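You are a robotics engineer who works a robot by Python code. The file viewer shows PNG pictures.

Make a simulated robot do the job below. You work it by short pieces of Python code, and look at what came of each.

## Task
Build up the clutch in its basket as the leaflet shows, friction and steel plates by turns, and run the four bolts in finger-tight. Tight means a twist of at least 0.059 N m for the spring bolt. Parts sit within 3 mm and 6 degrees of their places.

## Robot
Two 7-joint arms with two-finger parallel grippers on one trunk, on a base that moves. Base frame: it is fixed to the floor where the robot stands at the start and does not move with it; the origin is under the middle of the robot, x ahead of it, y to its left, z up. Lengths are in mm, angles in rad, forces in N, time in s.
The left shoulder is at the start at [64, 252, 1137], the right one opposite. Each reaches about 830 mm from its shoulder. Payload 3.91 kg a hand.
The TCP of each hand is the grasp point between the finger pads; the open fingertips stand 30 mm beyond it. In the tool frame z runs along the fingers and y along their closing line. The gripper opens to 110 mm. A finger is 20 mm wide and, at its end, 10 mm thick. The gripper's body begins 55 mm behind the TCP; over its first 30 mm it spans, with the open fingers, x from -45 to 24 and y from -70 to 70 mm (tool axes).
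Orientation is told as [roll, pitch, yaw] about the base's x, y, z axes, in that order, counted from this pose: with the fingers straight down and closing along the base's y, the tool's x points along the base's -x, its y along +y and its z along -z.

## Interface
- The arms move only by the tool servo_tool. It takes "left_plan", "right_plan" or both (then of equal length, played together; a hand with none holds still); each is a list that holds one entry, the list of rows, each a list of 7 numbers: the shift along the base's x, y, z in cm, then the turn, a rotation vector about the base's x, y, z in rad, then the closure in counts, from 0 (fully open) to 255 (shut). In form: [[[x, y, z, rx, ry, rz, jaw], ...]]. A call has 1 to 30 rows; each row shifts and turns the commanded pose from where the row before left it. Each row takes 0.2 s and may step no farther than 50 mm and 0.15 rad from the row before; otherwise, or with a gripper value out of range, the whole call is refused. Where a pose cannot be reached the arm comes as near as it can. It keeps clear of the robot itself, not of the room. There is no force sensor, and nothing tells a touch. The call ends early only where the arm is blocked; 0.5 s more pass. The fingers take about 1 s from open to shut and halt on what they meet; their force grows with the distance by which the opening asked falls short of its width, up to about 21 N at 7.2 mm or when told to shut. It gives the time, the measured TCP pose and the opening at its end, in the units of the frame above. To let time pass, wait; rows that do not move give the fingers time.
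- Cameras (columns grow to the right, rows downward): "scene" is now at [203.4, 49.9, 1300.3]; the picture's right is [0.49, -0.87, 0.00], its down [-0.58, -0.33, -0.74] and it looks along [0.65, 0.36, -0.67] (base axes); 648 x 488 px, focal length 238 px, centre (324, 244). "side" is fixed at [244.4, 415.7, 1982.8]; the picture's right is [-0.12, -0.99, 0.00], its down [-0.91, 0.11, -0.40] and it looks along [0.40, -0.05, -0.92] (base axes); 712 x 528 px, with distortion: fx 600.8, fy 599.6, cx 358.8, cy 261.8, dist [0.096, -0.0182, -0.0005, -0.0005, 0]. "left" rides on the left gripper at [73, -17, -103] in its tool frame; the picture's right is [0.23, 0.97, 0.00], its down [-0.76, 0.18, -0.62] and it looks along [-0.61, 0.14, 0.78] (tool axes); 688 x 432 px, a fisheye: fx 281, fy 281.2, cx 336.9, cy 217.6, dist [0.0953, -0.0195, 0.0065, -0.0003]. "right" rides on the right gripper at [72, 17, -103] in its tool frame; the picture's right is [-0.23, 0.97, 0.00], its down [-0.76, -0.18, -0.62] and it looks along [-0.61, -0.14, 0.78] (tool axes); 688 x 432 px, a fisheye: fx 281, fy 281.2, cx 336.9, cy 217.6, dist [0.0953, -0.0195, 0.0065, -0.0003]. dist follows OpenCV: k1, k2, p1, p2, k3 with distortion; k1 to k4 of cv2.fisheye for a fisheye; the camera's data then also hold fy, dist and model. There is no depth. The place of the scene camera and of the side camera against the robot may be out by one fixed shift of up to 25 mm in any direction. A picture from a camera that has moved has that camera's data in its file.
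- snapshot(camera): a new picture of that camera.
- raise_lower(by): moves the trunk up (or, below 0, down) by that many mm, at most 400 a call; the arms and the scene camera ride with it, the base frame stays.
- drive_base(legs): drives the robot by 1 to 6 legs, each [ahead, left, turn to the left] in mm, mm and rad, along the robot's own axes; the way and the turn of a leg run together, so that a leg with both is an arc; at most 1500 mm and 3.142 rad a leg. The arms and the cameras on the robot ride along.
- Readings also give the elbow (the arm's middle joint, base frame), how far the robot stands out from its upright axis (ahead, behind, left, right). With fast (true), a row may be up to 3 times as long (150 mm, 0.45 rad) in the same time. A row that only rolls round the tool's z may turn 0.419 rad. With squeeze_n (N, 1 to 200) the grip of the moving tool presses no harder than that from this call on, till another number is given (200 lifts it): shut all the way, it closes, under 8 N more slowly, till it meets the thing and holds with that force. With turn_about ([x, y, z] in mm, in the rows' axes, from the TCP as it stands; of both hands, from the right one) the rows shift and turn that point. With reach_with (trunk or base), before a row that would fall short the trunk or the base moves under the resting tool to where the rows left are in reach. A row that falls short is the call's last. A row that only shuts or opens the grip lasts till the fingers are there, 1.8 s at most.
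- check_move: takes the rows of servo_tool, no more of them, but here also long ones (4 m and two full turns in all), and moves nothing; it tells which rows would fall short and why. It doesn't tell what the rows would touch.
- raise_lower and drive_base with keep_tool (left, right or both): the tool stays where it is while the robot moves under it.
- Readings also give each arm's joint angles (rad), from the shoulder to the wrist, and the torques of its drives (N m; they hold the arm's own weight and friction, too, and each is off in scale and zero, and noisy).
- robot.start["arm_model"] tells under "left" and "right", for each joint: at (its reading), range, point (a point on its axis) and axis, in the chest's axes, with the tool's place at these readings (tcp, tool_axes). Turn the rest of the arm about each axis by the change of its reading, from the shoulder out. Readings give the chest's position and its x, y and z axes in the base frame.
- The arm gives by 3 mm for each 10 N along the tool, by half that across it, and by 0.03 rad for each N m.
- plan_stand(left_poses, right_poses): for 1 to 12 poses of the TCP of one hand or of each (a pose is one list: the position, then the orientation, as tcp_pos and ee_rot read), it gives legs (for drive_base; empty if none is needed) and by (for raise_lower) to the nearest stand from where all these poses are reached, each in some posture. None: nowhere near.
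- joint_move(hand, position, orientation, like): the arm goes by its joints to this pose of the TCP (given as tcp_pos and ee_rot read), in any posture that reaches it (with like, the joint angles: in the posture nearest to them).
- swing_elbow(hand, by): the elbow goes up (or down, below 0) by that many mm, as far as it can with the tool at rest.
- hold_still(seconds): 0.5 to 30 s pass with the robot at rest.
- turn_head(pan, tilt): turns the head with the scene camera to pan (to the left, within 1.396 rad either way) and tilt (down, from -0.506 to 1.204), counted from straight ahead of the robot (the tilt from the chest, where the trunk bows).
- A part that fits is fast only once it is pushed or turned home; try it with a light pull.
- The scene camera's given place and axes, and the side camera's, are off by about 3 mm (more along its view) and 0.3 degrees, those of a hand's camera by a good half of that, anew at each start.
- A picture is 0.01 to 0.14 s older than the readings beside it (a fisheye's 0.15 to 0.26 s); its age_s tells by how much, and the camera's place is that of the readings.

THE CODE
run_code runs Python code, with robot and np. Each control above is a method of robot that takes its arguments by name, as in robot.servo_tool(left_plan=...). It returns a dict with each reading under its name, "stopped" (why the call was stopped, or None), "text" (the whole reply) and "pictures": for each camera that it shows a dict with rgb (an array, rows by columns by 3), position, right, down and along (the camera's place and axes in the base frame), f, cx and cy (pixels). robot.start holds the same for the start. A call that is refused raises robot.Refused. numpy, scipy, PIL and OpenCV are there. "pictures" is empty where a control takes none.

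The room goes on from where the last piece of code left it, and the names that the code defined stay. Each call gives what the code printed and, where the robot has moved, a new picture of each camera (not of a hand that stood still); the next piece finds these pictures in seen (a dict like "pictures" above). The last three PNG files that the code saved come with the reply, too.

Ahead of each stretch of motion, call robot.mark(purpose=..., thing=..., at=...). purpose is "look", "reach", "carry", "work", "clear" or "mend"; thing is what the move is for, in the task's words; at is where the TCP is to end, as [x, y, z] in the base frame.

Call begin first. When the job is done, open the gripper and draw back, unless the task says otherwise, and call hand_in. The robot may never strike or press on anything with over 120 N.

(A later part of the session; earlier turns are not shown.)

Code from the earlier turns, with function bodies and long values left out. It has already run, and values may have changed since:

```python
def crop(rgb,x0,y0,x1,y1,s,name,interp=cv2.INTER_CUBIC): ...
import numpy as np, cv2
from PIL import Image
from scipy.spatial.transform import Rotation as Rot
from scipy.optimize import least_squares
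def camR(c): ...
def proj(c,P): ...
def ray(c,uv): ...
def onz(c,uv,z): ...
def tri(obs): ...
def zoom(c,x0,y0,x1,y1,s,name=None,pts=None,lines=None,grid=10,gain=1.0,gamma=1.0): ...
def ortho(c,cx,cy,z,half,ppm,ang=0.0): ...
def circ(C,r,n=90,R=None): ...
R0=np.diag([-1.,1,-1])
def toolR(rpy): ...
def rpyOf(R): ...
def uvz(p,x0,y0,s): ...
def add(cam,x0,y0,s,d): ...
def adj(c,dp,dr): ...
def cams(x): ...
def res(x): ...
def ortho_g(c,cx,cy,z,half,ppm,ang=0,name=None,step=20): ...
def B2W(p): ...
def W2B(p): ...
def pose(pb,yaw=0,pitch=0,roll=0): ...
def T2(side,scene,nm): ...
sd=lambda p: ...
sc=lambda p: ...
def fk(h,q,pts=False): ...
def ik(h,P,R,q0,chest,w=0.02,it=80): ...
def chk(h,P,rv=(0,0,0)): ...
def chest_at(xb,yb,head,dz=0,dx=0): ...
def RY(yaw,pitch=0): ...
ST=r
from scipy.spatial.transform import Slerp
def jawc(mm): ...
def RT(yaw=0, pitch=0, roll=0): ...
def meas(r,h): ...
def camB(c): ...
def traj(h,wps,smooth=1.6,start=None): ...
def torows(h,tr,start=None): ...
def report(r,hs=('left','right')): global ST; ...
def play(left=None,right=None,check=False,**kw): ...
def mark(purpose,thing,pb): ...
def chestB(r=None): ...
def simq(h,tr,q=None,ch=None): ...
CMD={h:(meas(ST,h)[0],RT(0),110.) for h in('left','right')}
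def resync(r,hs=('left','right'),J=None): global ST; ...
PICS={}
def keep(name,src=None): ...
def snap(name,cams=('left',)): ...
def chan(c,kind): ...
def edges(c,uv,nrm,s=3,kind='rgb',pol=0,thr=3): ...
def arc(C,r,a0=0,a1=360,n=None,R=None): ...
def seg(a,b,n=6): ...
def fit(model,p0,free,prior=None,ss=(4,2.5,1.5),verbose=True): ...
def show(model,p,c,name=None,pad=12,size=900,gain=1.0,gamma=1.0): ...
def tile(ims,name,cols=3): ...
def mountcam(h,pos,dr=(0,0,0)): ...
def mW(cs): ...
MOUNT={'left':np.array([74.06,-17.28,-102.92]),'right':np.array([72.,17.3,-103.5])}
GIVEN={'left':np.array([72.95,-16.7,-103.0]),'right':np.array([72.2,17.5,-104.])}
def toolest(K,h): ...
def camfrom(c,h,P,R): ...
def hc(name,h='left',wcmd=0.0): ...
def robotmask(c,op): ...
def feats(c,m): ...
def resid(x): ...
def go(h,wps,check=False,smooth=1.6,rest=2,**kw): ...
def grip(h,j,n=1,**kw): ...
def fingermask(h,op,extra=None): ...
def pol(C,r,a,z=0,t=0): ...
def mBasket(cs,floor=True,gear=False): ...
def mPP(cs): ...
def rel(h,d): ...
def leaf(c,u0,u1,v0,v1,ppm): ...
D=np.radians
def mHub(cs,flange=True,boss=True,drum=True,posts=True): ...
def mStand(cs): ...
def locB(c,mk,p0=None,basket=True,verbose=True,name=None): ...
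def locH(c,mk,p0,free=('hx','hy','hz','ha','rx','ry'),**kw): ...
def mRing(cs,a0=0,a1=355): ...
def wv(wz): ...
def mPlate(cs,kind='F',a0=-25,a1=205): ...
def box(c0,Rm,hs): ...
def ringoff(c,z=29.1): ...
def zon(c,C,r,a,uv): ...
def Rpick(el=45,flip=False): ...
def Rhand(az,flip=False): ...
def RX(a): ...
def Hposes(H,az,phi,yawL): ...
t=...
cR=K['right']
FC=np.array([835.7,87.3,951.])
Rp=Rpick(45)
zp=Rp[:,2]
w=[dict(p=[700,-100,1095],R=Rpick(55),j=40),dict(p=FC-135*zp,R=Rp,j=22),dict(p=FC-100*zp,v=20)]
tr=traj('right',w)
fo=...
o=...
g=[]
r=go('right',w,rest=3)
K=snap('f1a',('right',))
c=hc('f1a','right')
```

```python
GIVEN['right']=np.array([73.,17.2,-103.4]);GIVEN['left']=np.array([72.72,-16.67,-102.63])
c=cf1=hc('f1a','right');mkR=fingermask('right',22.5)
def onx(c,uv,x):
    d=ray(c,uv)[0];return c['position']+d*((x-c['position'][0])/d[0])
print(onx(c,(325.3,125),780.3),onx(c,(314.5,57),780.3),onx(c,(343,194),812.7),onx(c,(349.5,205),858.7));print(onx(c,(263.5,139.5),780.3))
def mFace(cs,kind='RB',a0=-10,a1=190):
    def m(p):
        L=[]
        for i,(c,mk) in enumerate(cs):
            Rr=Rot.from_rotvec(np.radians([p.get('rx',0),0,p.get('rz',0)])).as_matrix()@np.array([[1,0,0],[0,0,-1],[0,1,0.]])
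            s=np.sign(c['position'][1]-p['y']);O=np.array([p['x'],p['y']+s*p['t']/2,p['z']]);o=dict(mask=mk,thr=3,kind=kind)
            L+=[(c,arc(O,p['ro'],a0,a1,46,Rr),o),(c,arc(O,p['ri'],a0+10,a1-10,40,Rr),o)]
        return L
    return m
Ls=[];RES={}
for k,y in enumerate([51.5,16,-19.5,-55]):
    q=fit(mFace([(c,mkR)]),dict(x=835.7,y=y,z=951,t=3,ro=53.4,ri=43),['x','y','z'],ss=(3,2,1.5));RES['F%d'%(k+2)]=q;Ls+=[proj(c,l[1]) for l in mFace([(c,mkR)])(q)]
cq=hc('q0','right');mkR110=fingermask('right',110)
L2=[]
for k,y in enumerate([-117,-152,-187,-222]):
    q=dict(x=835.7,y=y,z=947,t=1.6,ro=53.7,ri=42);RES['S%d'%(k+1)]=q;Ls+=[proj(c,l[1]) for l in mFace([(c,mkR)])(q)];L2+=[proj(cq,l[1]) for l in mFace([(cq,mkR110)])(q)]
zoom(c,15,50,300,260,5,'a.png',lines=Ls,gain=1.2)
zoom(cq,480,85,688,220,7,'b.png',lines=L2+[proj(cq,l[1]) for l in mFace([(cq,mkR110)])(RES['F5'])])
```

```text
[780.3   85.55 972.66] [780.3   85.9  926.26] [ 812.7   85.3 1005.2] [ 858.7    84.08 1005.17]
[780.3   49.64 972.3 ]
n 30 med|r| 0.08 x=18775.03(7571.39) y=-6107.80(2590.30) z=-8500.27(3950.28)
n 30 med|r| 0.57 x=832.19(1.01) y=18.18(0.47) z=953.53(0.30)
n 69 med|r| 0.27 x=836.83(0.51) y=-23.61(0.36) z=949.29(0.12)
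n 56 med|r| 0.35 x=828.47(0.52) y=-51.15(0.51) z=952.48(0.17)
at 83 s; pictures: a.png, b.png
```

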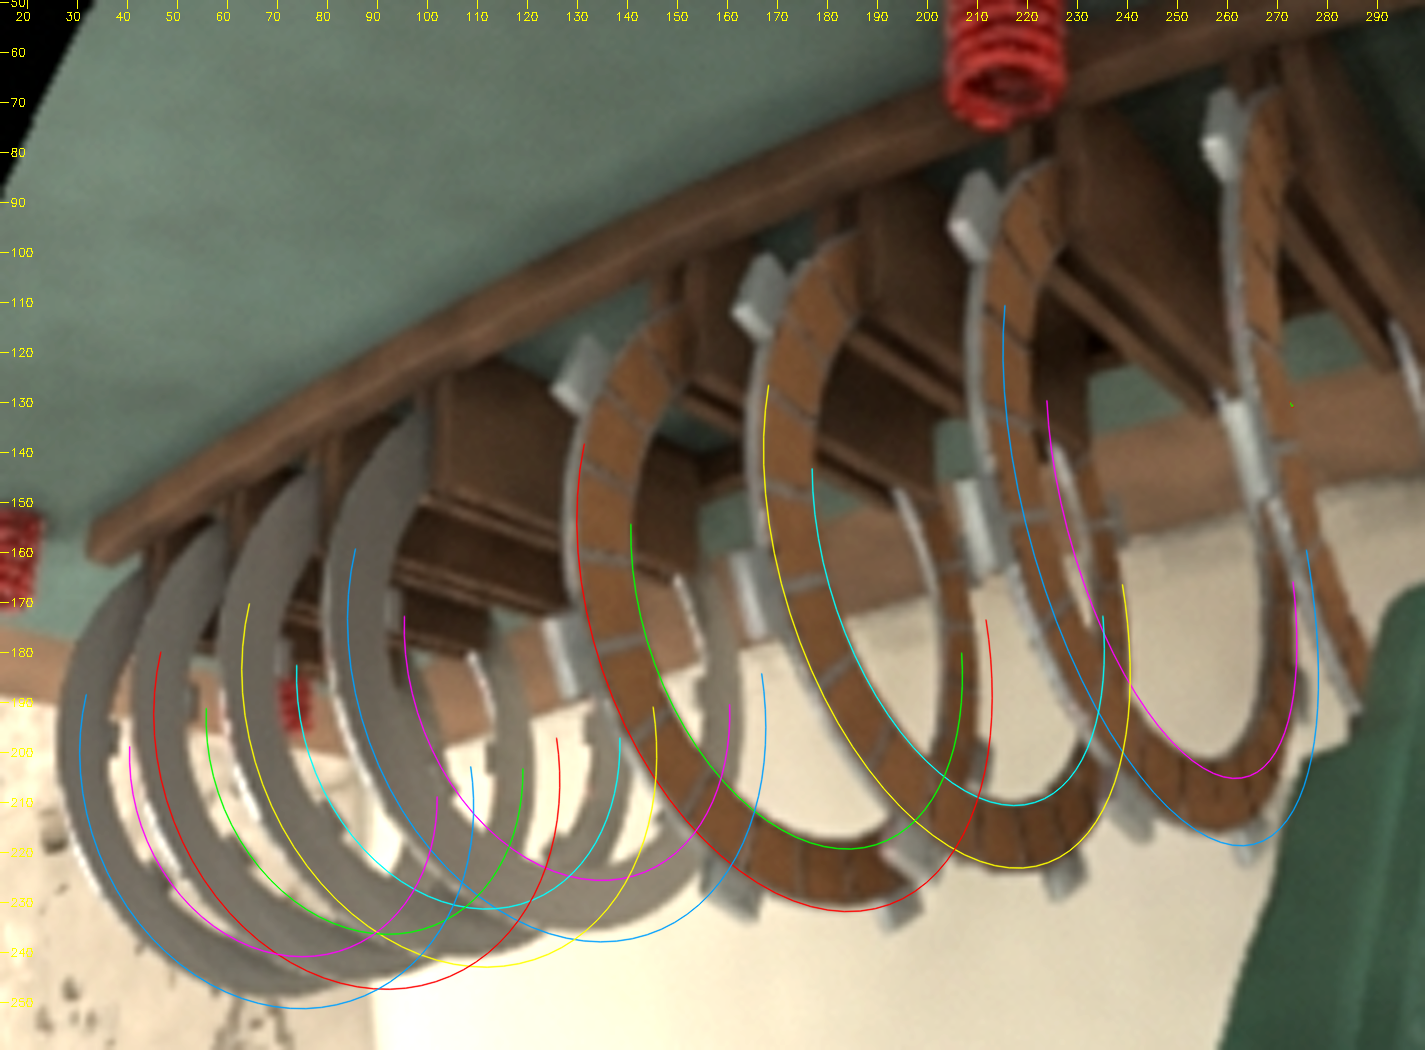

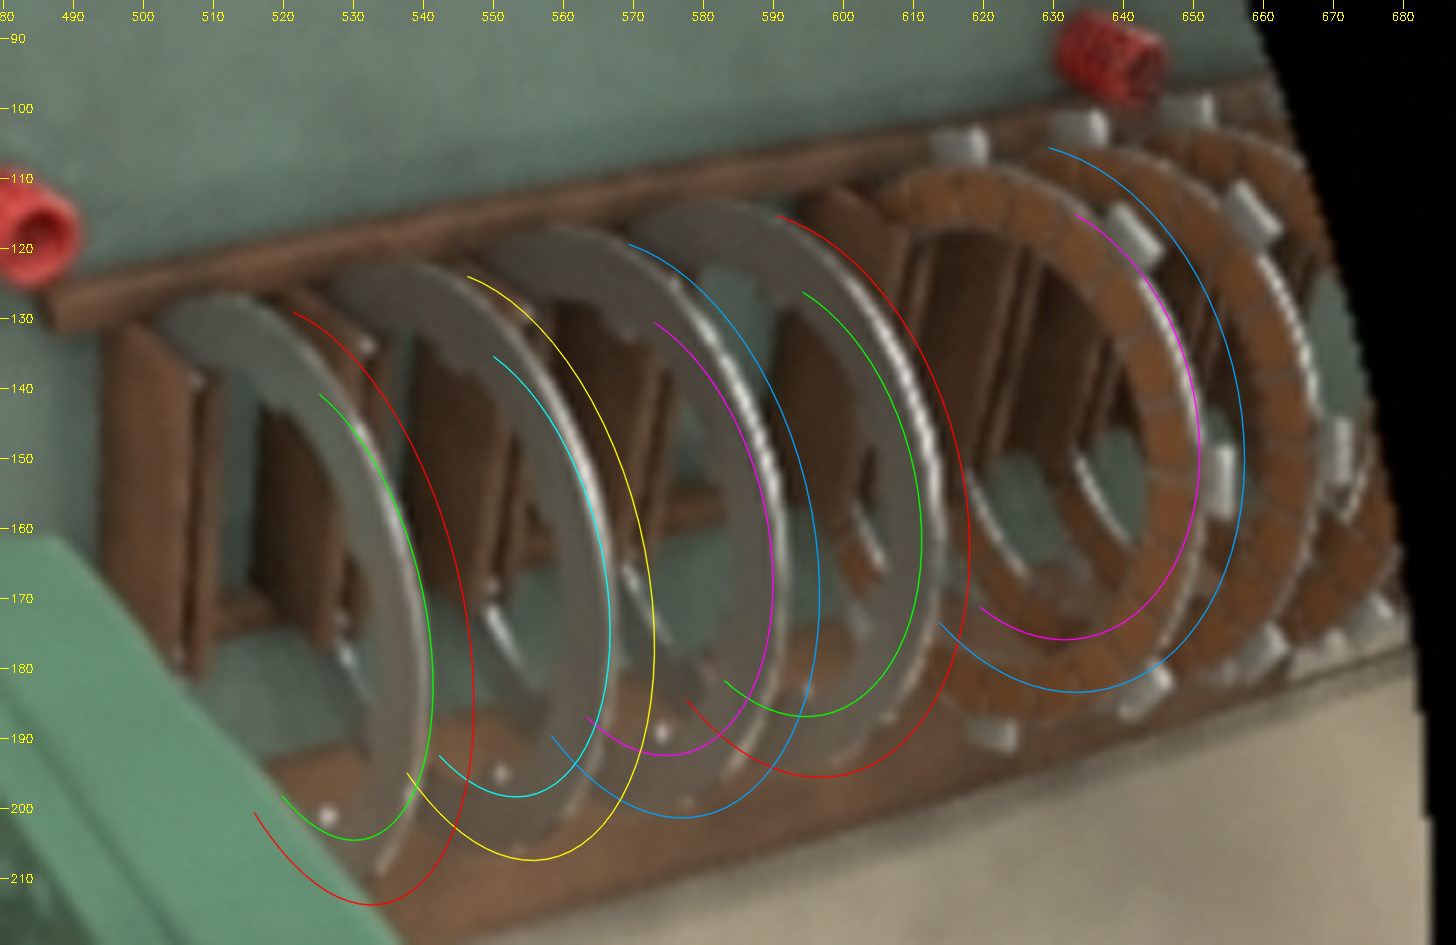

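```python
def pickplate(Cmeas,c,el,left=None):
    Rp=Rpick(el);zp=Rp[:,2];off=CMD['right'][0]-c['tcp']
    P=np.array(Cmeas)-70*zp+off
    t=traj('right',[dict(p=P-18*zp,v=10),dict(p=P,v=12,j=14)],1.2);t=t+[(P,Rp,0.)]*3
    return t
r=play(right=pickplate([835.7,85.3,949.7],cf1,45))
K=snap('f1b',('right',));zoom(K['right'],230,40,460,260,4,'a.png',gain=1.2)
HC=np.array([705.,80,1055]);AZ=55;PHI=42
def toH(az=AZ,yawL=None,jl=50,delay=5,H=HC,back=22):
    P,R,J=CMD['right'];(pr_,Rr),(pl_,Rl)=Hposes(H,az,PHI,yawL if yawL is not None else az+180)
    C0=P+70*R[:,2]
    sl=Slerp([0,1],Rot.from_matrix([R,Rr]))
    def wp(C,s,**k):Rs=sl(s).as_matrix();return dict(p=np.array(C)-70*Rs[:,2],R=Rs,**k)
    tr=traj('right',[wp(C0+[-1,0,22],0,v=12),wp(C0+[-22,0,62],0,v=28),wp([755,C0[1]+.25*(H[1]-C0[1]),1055],.2,v=40),wp(H,1,v=38)])
    n=-Rl[:,2]
    tl=traj('left',[dict(p=H+(30+back+25)*n+[0,40,0],R=Slerp([0,1],Rot.from_matrix([CMD['left'][1],Rl]))(.85).as_matrix(),j=jl),dict(p=H+(30+back)*n,R=Rl,v=25)])
    delay=max(0,len(tr)+1-len(tl))
    tl=[CMD['left']]*delay+tl
    return tl+[tl[-1]]*3,tr
tl,tr=toH();print(len(tl),len(tr));play(left=tl,right=tr,check=True)
print(simq('right',tr)[::3]);print(simq('left',tl)[::3])
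```

```text
right tcp [787.31  87.23 998.3 ] err [-0.11  0.83 -0.92] roterr [-3.  2. -1.] open 2.2 
   q [ 2.21 -0.18 -1.84  1.2  -2.1   1.32 -1.53] tau [24.19 -0.01 11.81 -2.02 -0.27 -0.18 -0.07] elbow [ 581. -211. 1189.]
["right joints allow a turn about the tool's z of: [4.887, -1.047]"]
16 12
16 rows: every row is in reach
[[   2.22   -0.18   -1.83    1.21   -2.1     1.33   -1.53    0.      0.    581.11 -208.95 1191.01]
 [   2.31   -0.15   -1.76    1.29   -2.04    1.4    -1.53    0.      0.    577.62 -217.67 1221.69]
 [   2.36    0.04   -1.61    1.67   -2.02    1.4    -1.26    0.      0.    586.09 -281.04 1245.58]
 [   2.23    0.27   -1.53    1.96   -2.2     1.2    -0.97    0.      0.    599.06 -356.24 1203.51]]
[[   2.33    0.96   -1.72    1.62   -1.4     1.66    2.36    0.      0.    409.28  448.96 1197.62]
 [   2.32    0.96   -1.66    1.63   -1.34    1.61    2.27    0.      0.    409.62  448.91 1196.81]
 [   2.27    0.93   -1.54    1.62   -1.16    1.5     2.01    0.      0.    418.87  443.54 1191.57]
 [   2.19    0.86   -1.43    1.56   -0.99    1.41    1.74    0.      0.    440.51  428.66 1180.13]
 [   2.11    0.79   -1.4     1.58   -0.96    1.31    1.66    0.      0.    458.81  414.14 1164.1 ]
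 [   2.11    0.79   -1.4     1.58   -0.96    1.31    1.66    0.      0.    458.84  414.13 1163.99]]
at 85 s; pictures: scene, right, side, a.png
```

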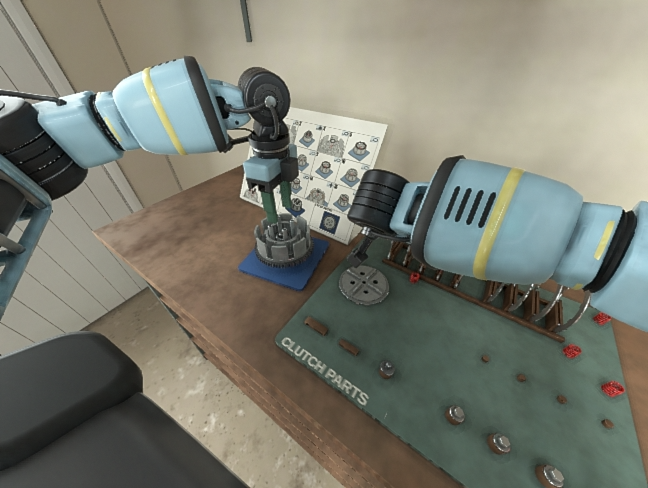

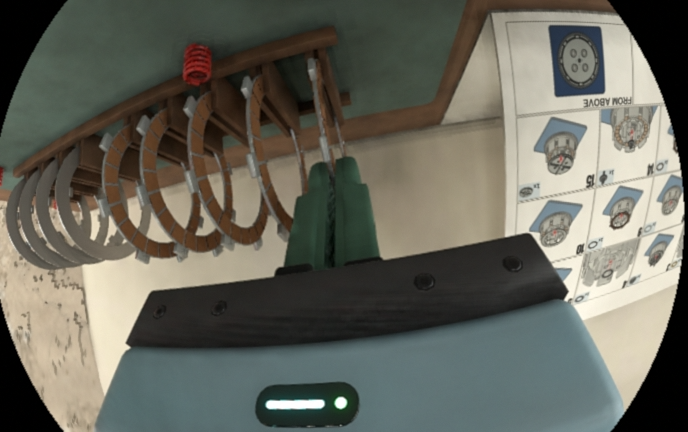

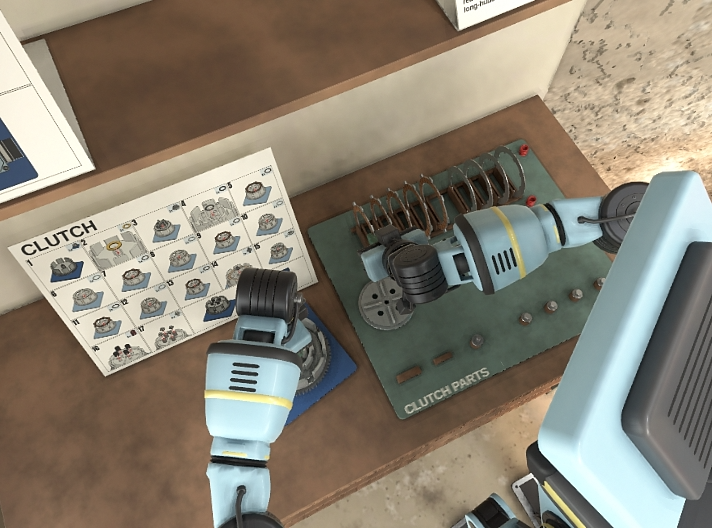

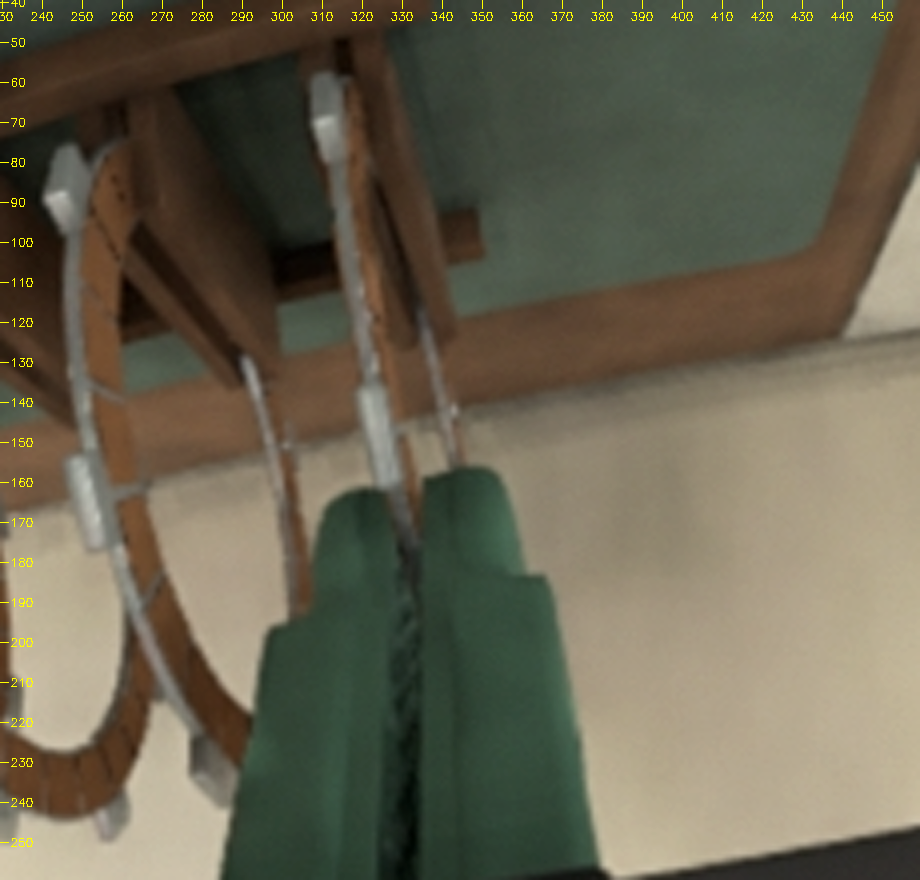

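```python
mark('carry','friction plate',tr[-1][0])
r=play(left=tl,right=tr)
K=snap('f1c',('left','right'))
zoom(K['left'],200,30,480,290,4,'a.png',gain=1.2,grid=20);zoom(K['right'],220,0,480,260,4,'b.png',gain=1.2,grid=20)
```

```text
left tcp [ 704.36  116.31 1094.  ] err [-0.64  1.52  0.36] roterr [-4. -4. -0.] open 50.2 
   q [ 2.12  0.79 -1.4   1.58 -0.95  1.31  1.66] tau [18.7  -1.43  8.69 -0.15  0.54 -0.4  -0.04] elbow [ 459.  414. 1162.]
right tcp [ 664.11   37.48 1092.5 ] err [-0.74  0.09 -0.87] roterr [-3.  0. -1.] open 2.2 
   q [ 2.15  0.35 -1.49  2.06 -2.3   1.14 -0.87] tau [21.24 -0.93 14.15 -1.55 -0.39 -0.34 -0.06] elbow [ 599. -383. 1175.]
["left joints allow a turn about the tool's z of: [4.712, -1.92]", "right joints allow a turn about the tool's z of: [4.712, -2.967]"]
at 89 s; pictures: scene, right, left, side, a.png, b.png
```

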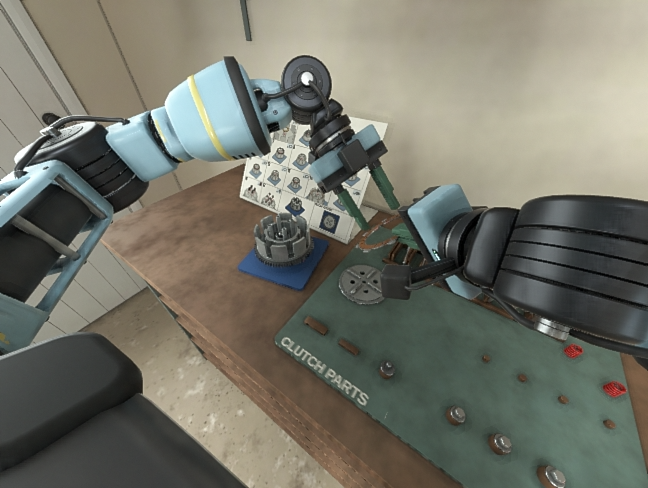

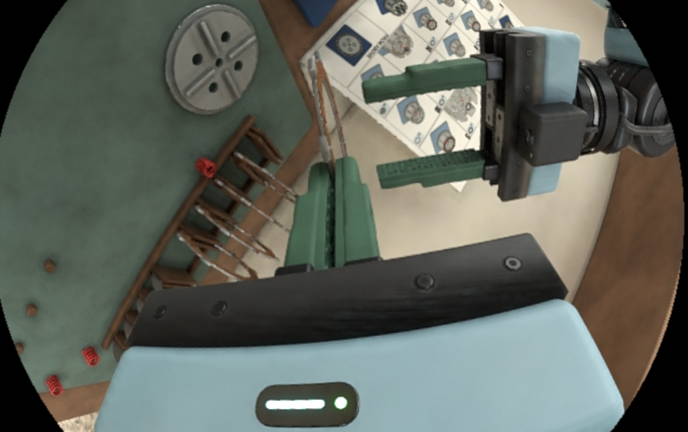

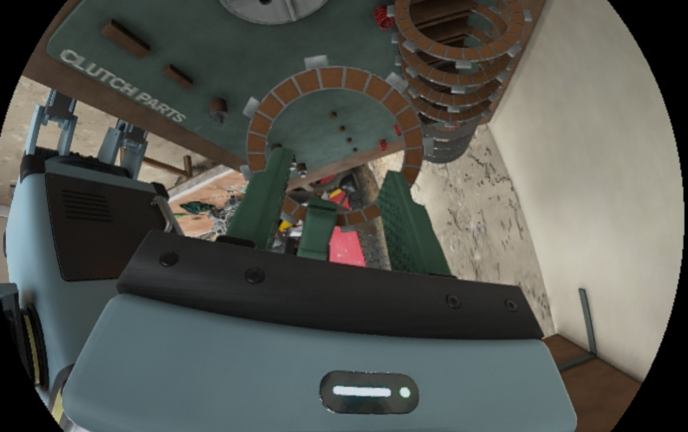

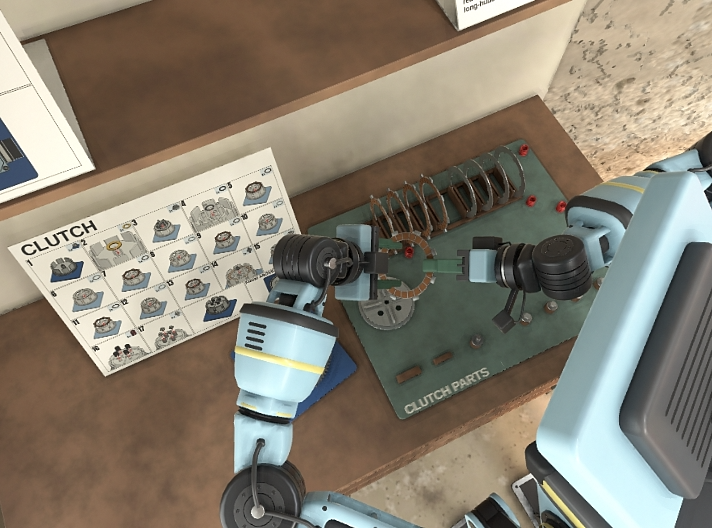

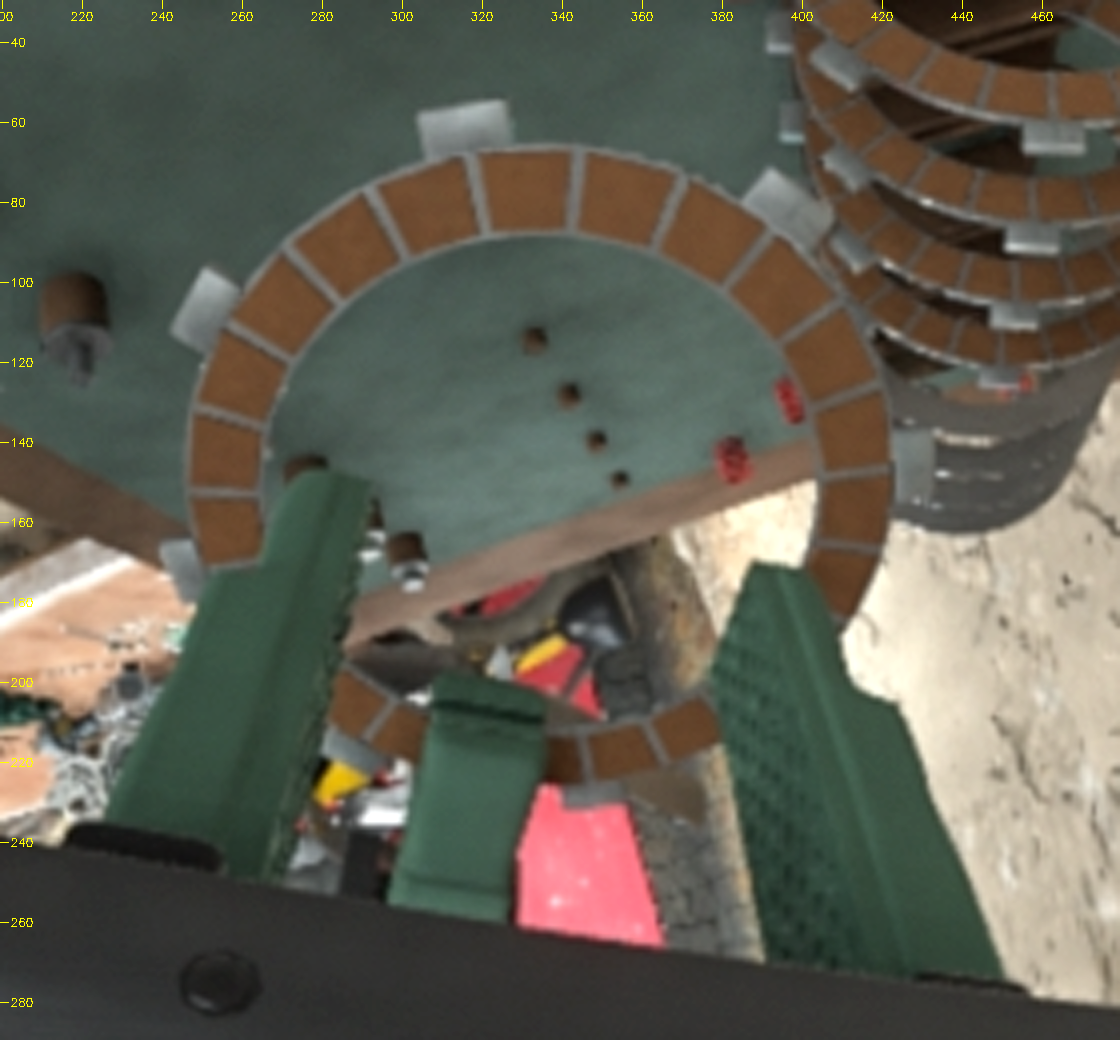

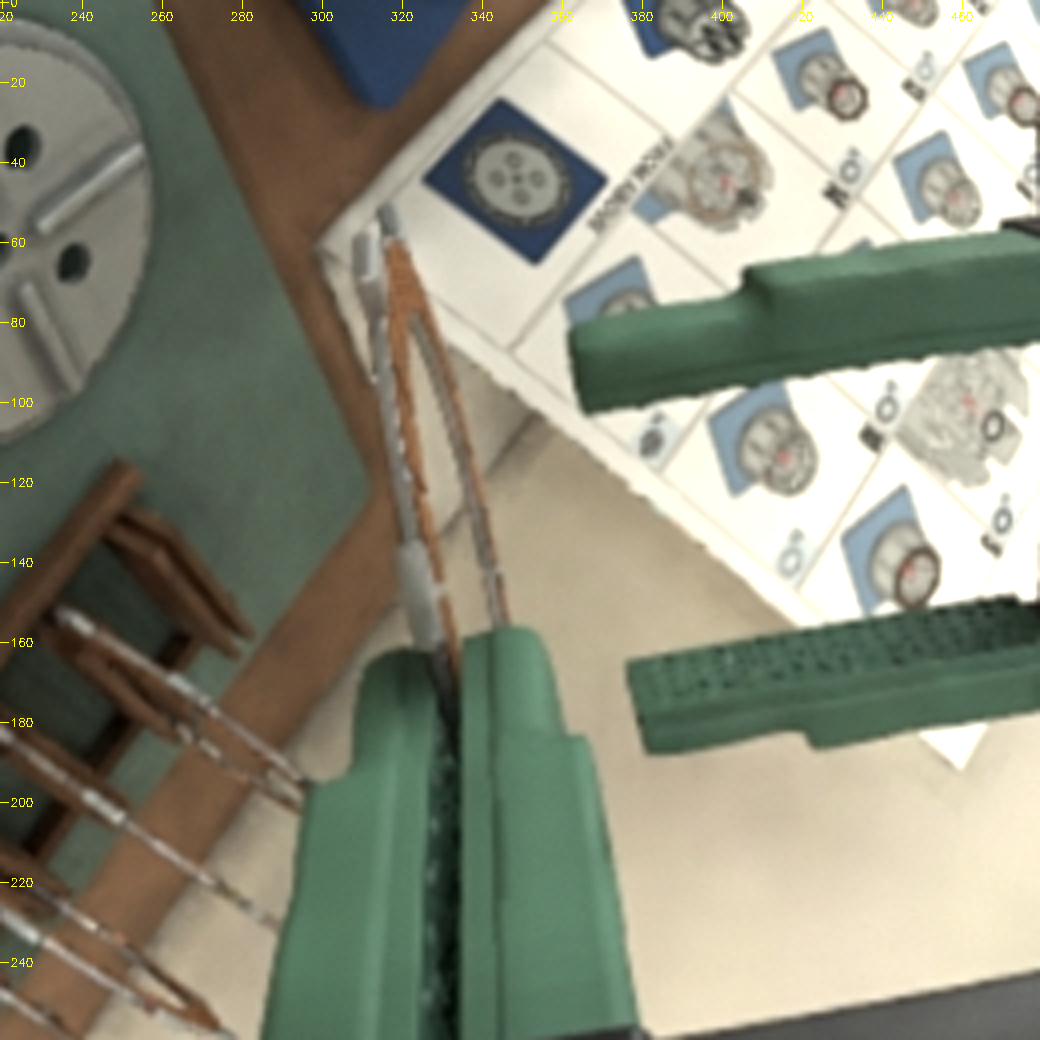

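```python
def lev(c,h='left'):
    return camfrom(c,h,np.zeros(3),R0)
def PRm(p): return Rot.from_rotvec(np.radians([p.get('rx',0),p.get('ry',0),0])).as_matrix()
def mFric(c,mk,tabs=True):
    def m(p):
        Rr=PRm(p);O=np.array([p['x'],p['y'],p['z']]);T=lambda P:O+np.asarray(P)@Rr.T;L=[];o=dict(mask=mk,kind='RG',thr=3)
        for k in range(24):
            a=p['a']+15*k
            L+=[(c,T(arc([0,0,0],p[r],a+3.5,a+11.5,3)),o) for r in('ro','ri')]
            L+=[(c,T([pol([0,0],r,a,0,s*p['g']) for r in(46,48.2,50.4)]),dict(o,s=1.3,w=.7)) for s in(-1,1)]
        return L
    return m
def mTabs(c,mk):
    def m(p):
        Rr=PRm(p);O=np.array([p['x'],p['y'],p['z']]);T=lambda P:O+np.asarray(P)@Rr.T;L=[];o=dict(mask=mk,thr=5)
        for k in range(8):
            a=p['a']+45*k
            L+=[(c,T([pol([0,0],p['rt'],a,-1.5,t) for t in(-3,0,3)]),o)]+[(c,T([pol([0,0],r,a,-1.5,s*p['tw']) for r in(56,57.3,58.6)]),o) for s in(-1,1)]
        return L
    return m
cl=lev(hc('f1c'));mkH=fingermask('left',50.2,[np.array([[x,y,z] for x in(-36,-130) for y in(-13,13) for z in(36,68)])])
pF=dict(x=0,y=0,z=-50.5,rx=0,ry=0,a=22.5,ro=53.4,ri=43,g=.65,rt=60,tw=6)
q=fit(mFric(cl,mkH),pF,['x','y','z'],ss=(5,4,3))
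q=fit(mFric(cl,mkH),q,['x','y','z','a','rx','ry','ri','g'],ss=(3,2,1.5))
q=fit(mTabs(cl,mkH),q,['rt','tw'],ss=(2,1.5))
show(lambda p:mFric(cl,mkH)(p)+mTabs(cl,mkH)(p),q,cl,'a.png',gain=1.2,size=1100)
cr=hc('f1c','right');clw=hc('f1c');Pl,Rl=clw['tcp'],clw['toolR']
W=lambda P:Pl+(np.asarray(P)@R0)@Rl.T
Ls=[proj(cr,W(np.array([q['x'],q['y'],q['z']])+circ([0,0,0],r)@PRm(q).T)) for r in(q['ro'],q['ri'])]
for s in(-1,1):Ls.append(proj(cr,W([[x,s*(25.1+y),-30] for x,y in((-10,0),(10,0),(10,10),(-10,10),(-10,0))])))
zoom(cr,295,45,415,200,8,'b.png',lines=Ls,gain=1.2)
```

```text
n 180 med|r| 0.35 x=1.08(0.04) y=-1.33(0.03) z=-50.88(0.10)
n 183 med|r| 0.12 x=0.88(0.04) y=-1.35(0.03) z=-50.38(0.10) a=22.63(0.04) rx=-0.40(0.13) ry=0.52(0.12) ri=42.81(0.04) g=1.03(0.03)
n 41 med|r| 0.62 rt=60.18(0.07) tw=5.58(0.06)
at 89 s; pictures: a.png, b.png
```

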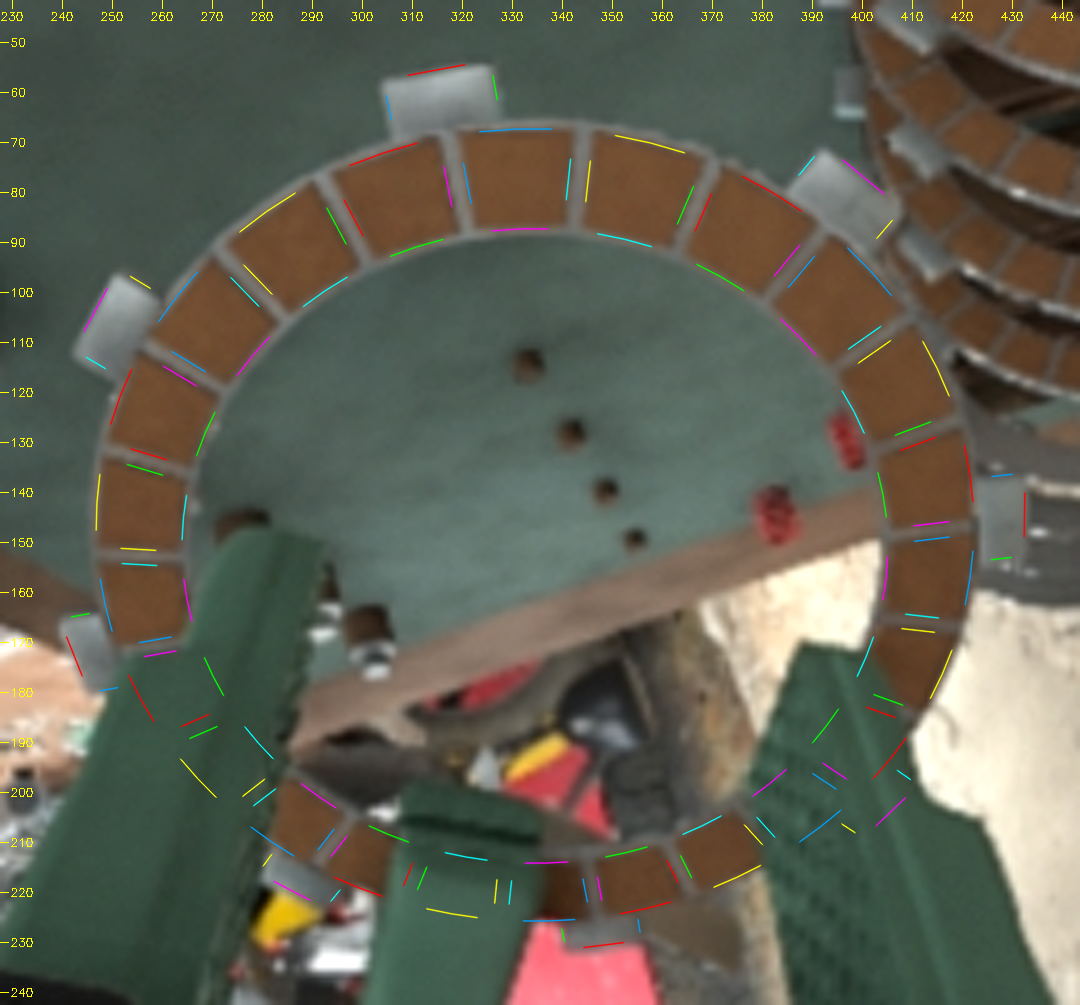

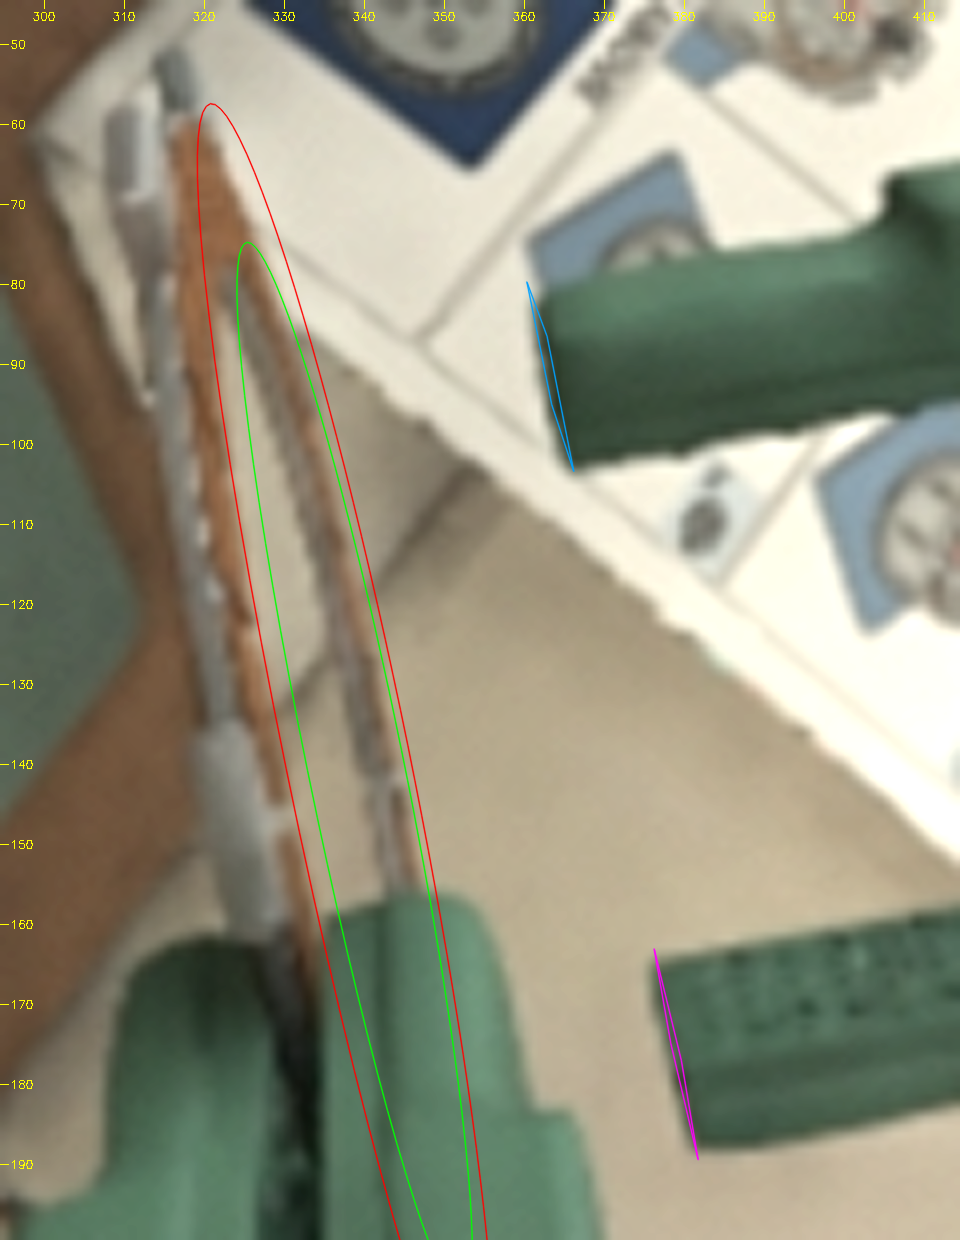

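```python
s=53.9/53.4
pF=dict(q,ro=53.9,ri=q['ri']*s,rt=q['rt']*s,tw=q['tw']*s)
q=fit(mFric(cl,mkH),pF,['x','y','z','a','rx','ry'],ss=(3,2,1.5))
def enter(q,ztop,jopen,da=0.):
    P,R,J=CMD['left'];d=np.array([q['x'],q['y'],q['z']-ztop])
    Wd=lambda v:R@(R0@v)
    Rn=R@R0@Rot.from_rotvec(np.radians([q['rx']*.7,q['ry']*.7,da])).as_matrix()@R0
    t=traj('left',[dict(p=P+Wd(d*[1,1,.5]),R=Rn,v=12),dict(p=P+Wd(d),v=8)],1.2)
    return t+[t[-1]]+[(t[-1][0],t[-1][1],jopen)]*3
mark('reach','friction plate',HC+26*(-CMD['left'][1][:,2]))
r=play(left=enter(q,-25.8,69))
K=snap('f1d',('left','right'))
cl=lev(hc('f1d'));mkH2=fingermask('left',64,[np.array([[x,y,z] for x in(-36,-130) for y in(-13,13) for z in(10,42)])])
q=fit(mFric(cl,mkH2),dict(pF,x=0,y=0,z=-25.8,rx=0,ry=0),['x','y','z','a','rx','ry'],ss=(4,2,1.5))
zoom(K['left'],200,30,480,290,4,'a.png',gain=1.2,grid=20);zoom(K['right'],285,45,405,210,8,'b.png',gain=1.2)
```

```text
n 183 med|r| 0.11 x=1.58(0.04) y=-1.20(0.03) z=-51.83(0.09) a=22.63(0.04) rx=-0.38(0.13) ry=0.52(0.12)
left tcp [ 702.16   97.73 1074.3 ] err [-0.95  0.8  -0.41] roterr [-3.  1.  2.] open 66.1 
   q [ 2.09  0.77 -1.42  1.61 -0.99  1.26  1.68] tau [18.78  0.22  8.09 -0.42  0.29 -0.1  -0.04] elbow [ 466.  409. 1157.]
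["left joints allow a turn about the tool's z of: [4.712, -1.92]"]
n 174 med|r| 0.15 x=-0.13(0.04) y=-0.03(0.03) z=-24.96(0.08) a=22.44(0.04) rx=-0.00(0.11) ry=0.30(0.09)
at 90 s; pictures: scene, left, side, a.png, b.png
```

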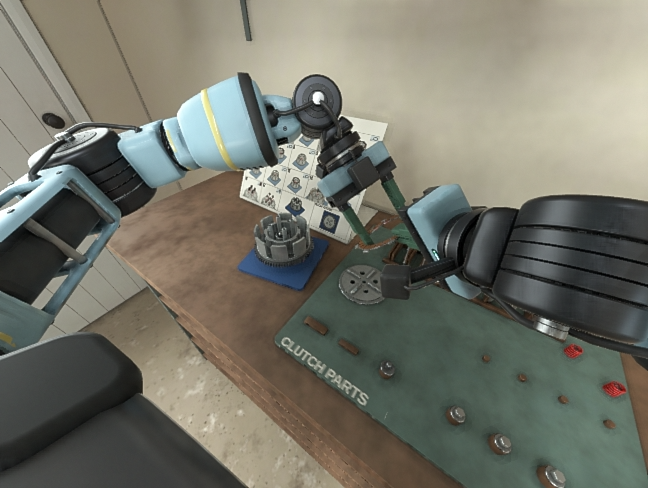

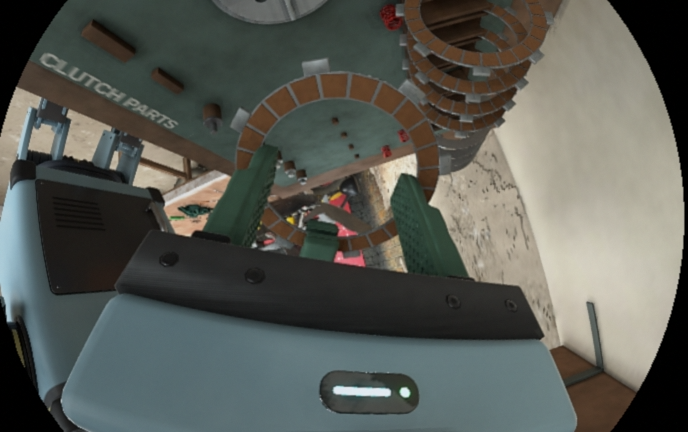

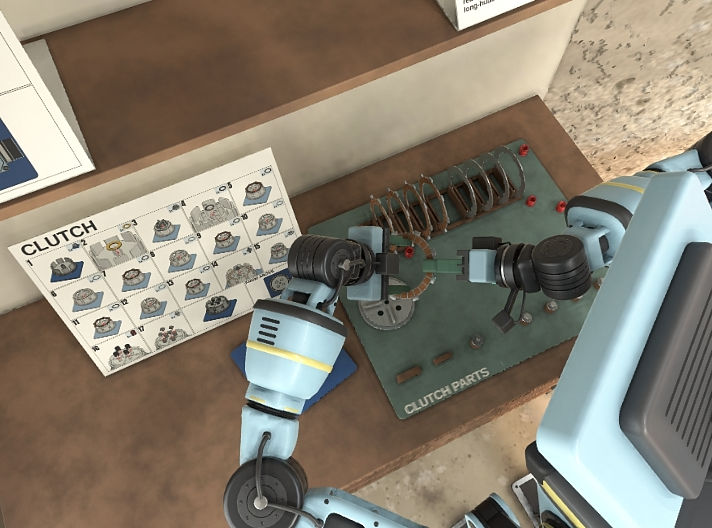

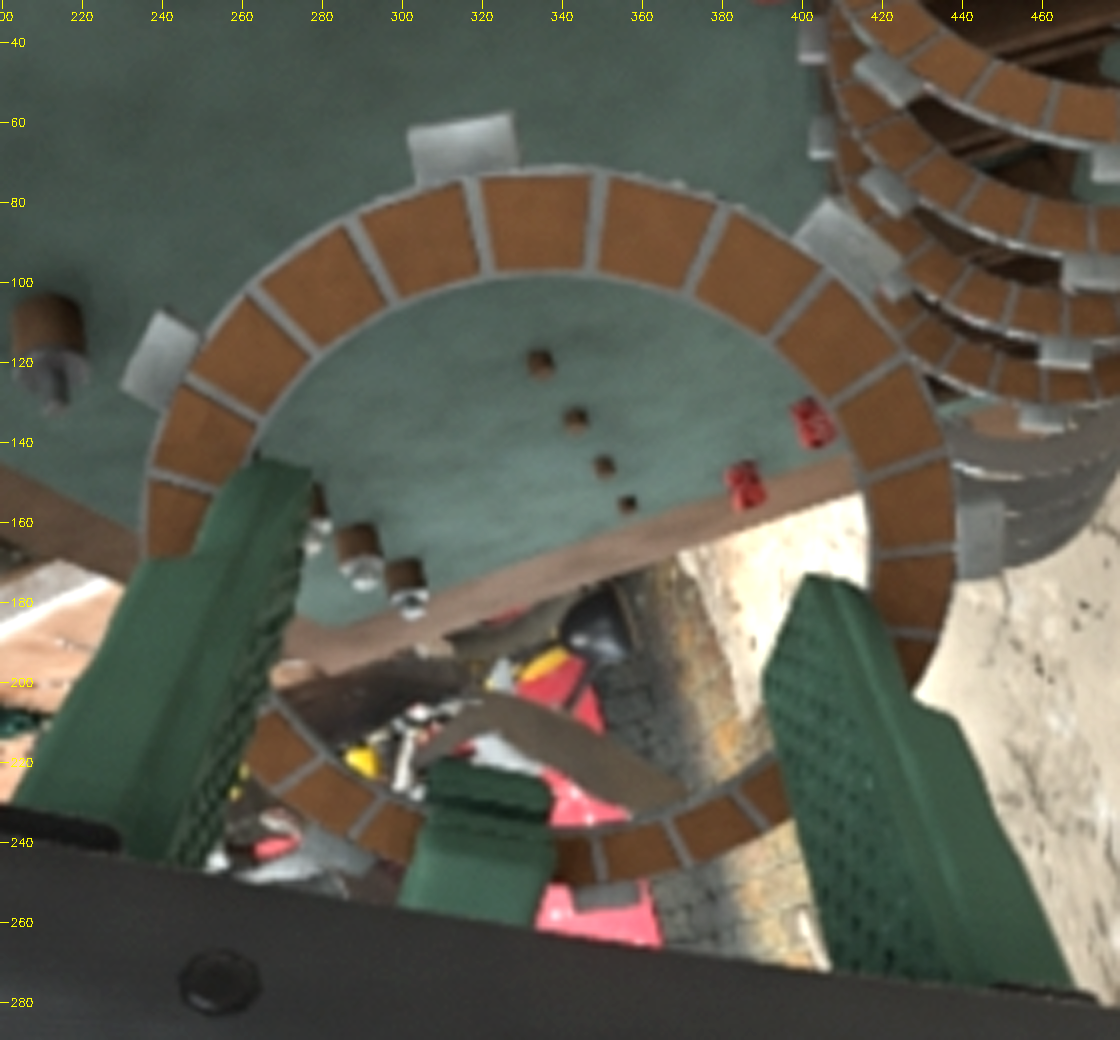

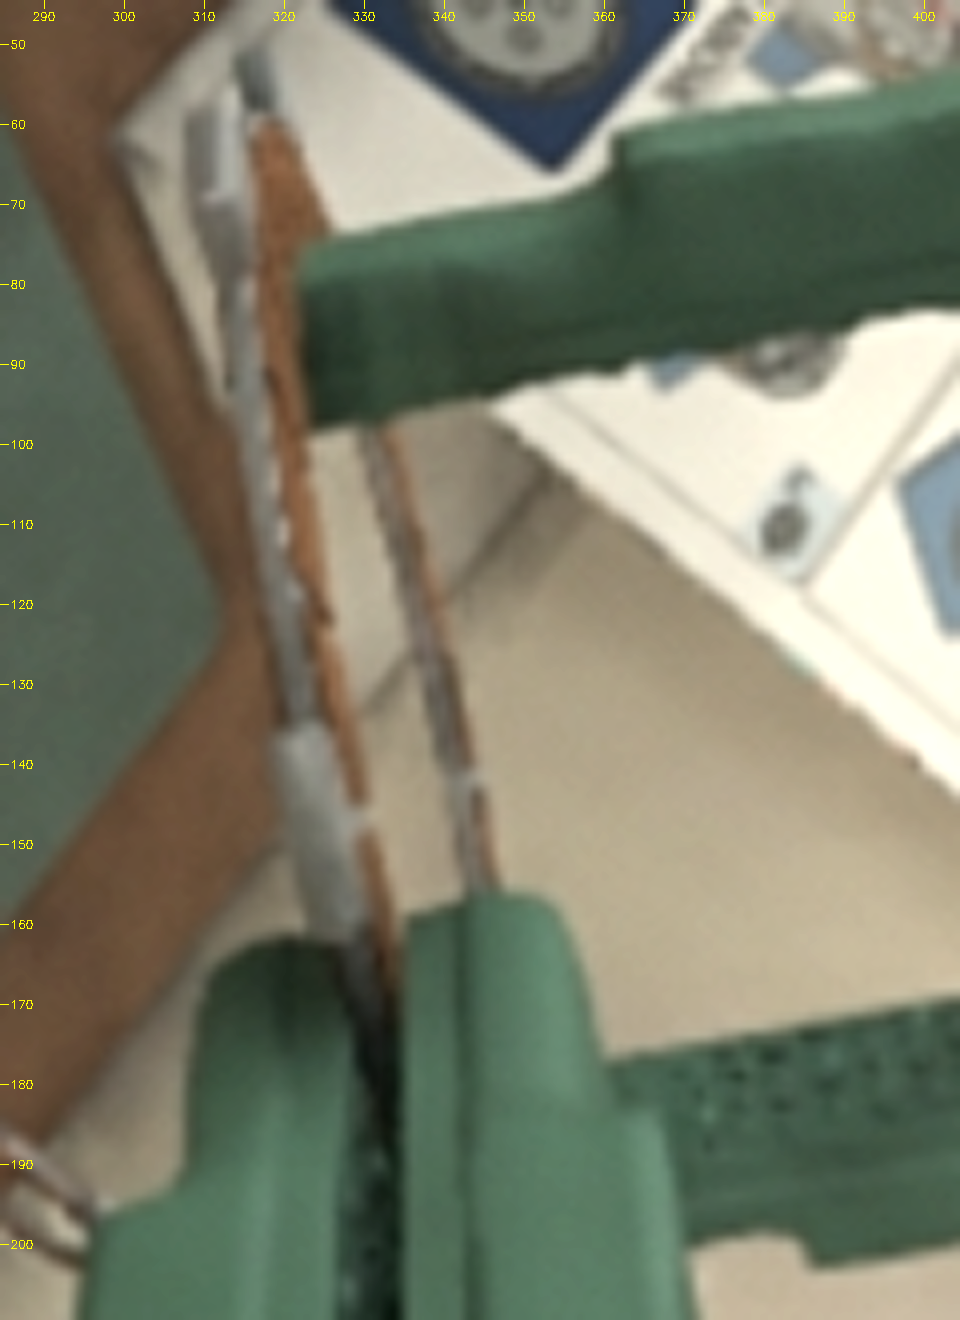

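```python
PLF=dict(q)
def basketP(yaw,z): return np.array([682.5+1.4*np.cos(D(yaw)),311.1+1.4*np.sin(D(yaw)),z])
def toBasket(q,yaw,nextC,jhold,el=45,z=1001,nextR=None):
    Pl,Rl,_=CMD['left'];P,R,J=CMD['right']
    w=[dict(j=20,t=1.5),dict(t=.5),dict(p=P-32*R[:,2],v=20,j=22)]
    if nextC is not None:
        Rp=Rpick(el);zp=Rp[:,2];C=np.array(nextC,float)
        w+=[dict(p=C-138*zp,R=Rp),dict(p=C-100*zp,v=22)]
    else:w+=nextR
    tr=traj('right',w,1.4);tr=[(P,R,J)]+tr
    Rb=RT(D(yaw));Pb=basketP(yaw,z)-Rot.from_euler('z',D(yaw)).apply([q['x'],q['y'],0])
    tl=traj('left',[dict(p=[688,265,1052],R=Slerp([0,1],Rot.from_matrix([Rl,Rb]))(.85).as_matrix(),v=38),dict(p=Pb+[0,0,30],R=Rb,v=30),dict(p=Pb,v=14)],start=(Pl,Rl,jhold))
    tl=[(Pl,Rl,jhold)]*5+tl
    return tl+[tl[-1]]*3,tr
yawF=260.36
SC=[[835.7,y,944.5] for y in(-122,-158,-194,-230)];FCs=[[835.7,y,949.7] for y in(85.5,49.6,13.6,-22.4,-58.4)]
tl,tr=toBasket(q,yawF,SC[0],72.);print(len(tl),len(tr));play(left=tl,right=tr,check=True)
mark('carry','friction plate',basketP(yawF,991))
r=play(left=tl,right=tr)
K=snap('f1e',('left','right'))
zoom(K['left'],200,10,480,290,4,'a.png',gain=1.2,grid=20);zoom(K['right'],180,20,440,260,4,'b.png',gain=1.2,grid=20)
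```

```text
19 15
19 rows: every row is in reach
left tcp [ 682.9   310.81 1000.9 ] err [ 0.62  1.22 -0.1 ] roterr [ 1. -1. -1.] open 66.5 
   q [ 2.25  0.97 -1.72  1.65 -1.45  1.59  1.97] tau [17.46 -2.7   8.56 -0.69  0.07  0.13 -0.01] elbow [ 407.  453. 1185.]
right tcp [ 763.34 -122.53 1014.1 ] err [-1.65 -0.53 -1.11] roterr [4. 2. 3.] open 22.0 
   q [ 2.28  0.47 -1.83  1.94 -2.21  1.38 -1.46] tau [22.65 -0.97 13.35 -1.36 -0.29 -0.03 -0.01] elbow [ 584. -423. 1208.]
["left joints allow a turn about the tool's z of: [4.887, -1.047]", "right joints allow a turn about the tool's z of: [5.061, -1.92]"]
at 100 s; pictures: scene, right, left, side, a.png, b.png
```

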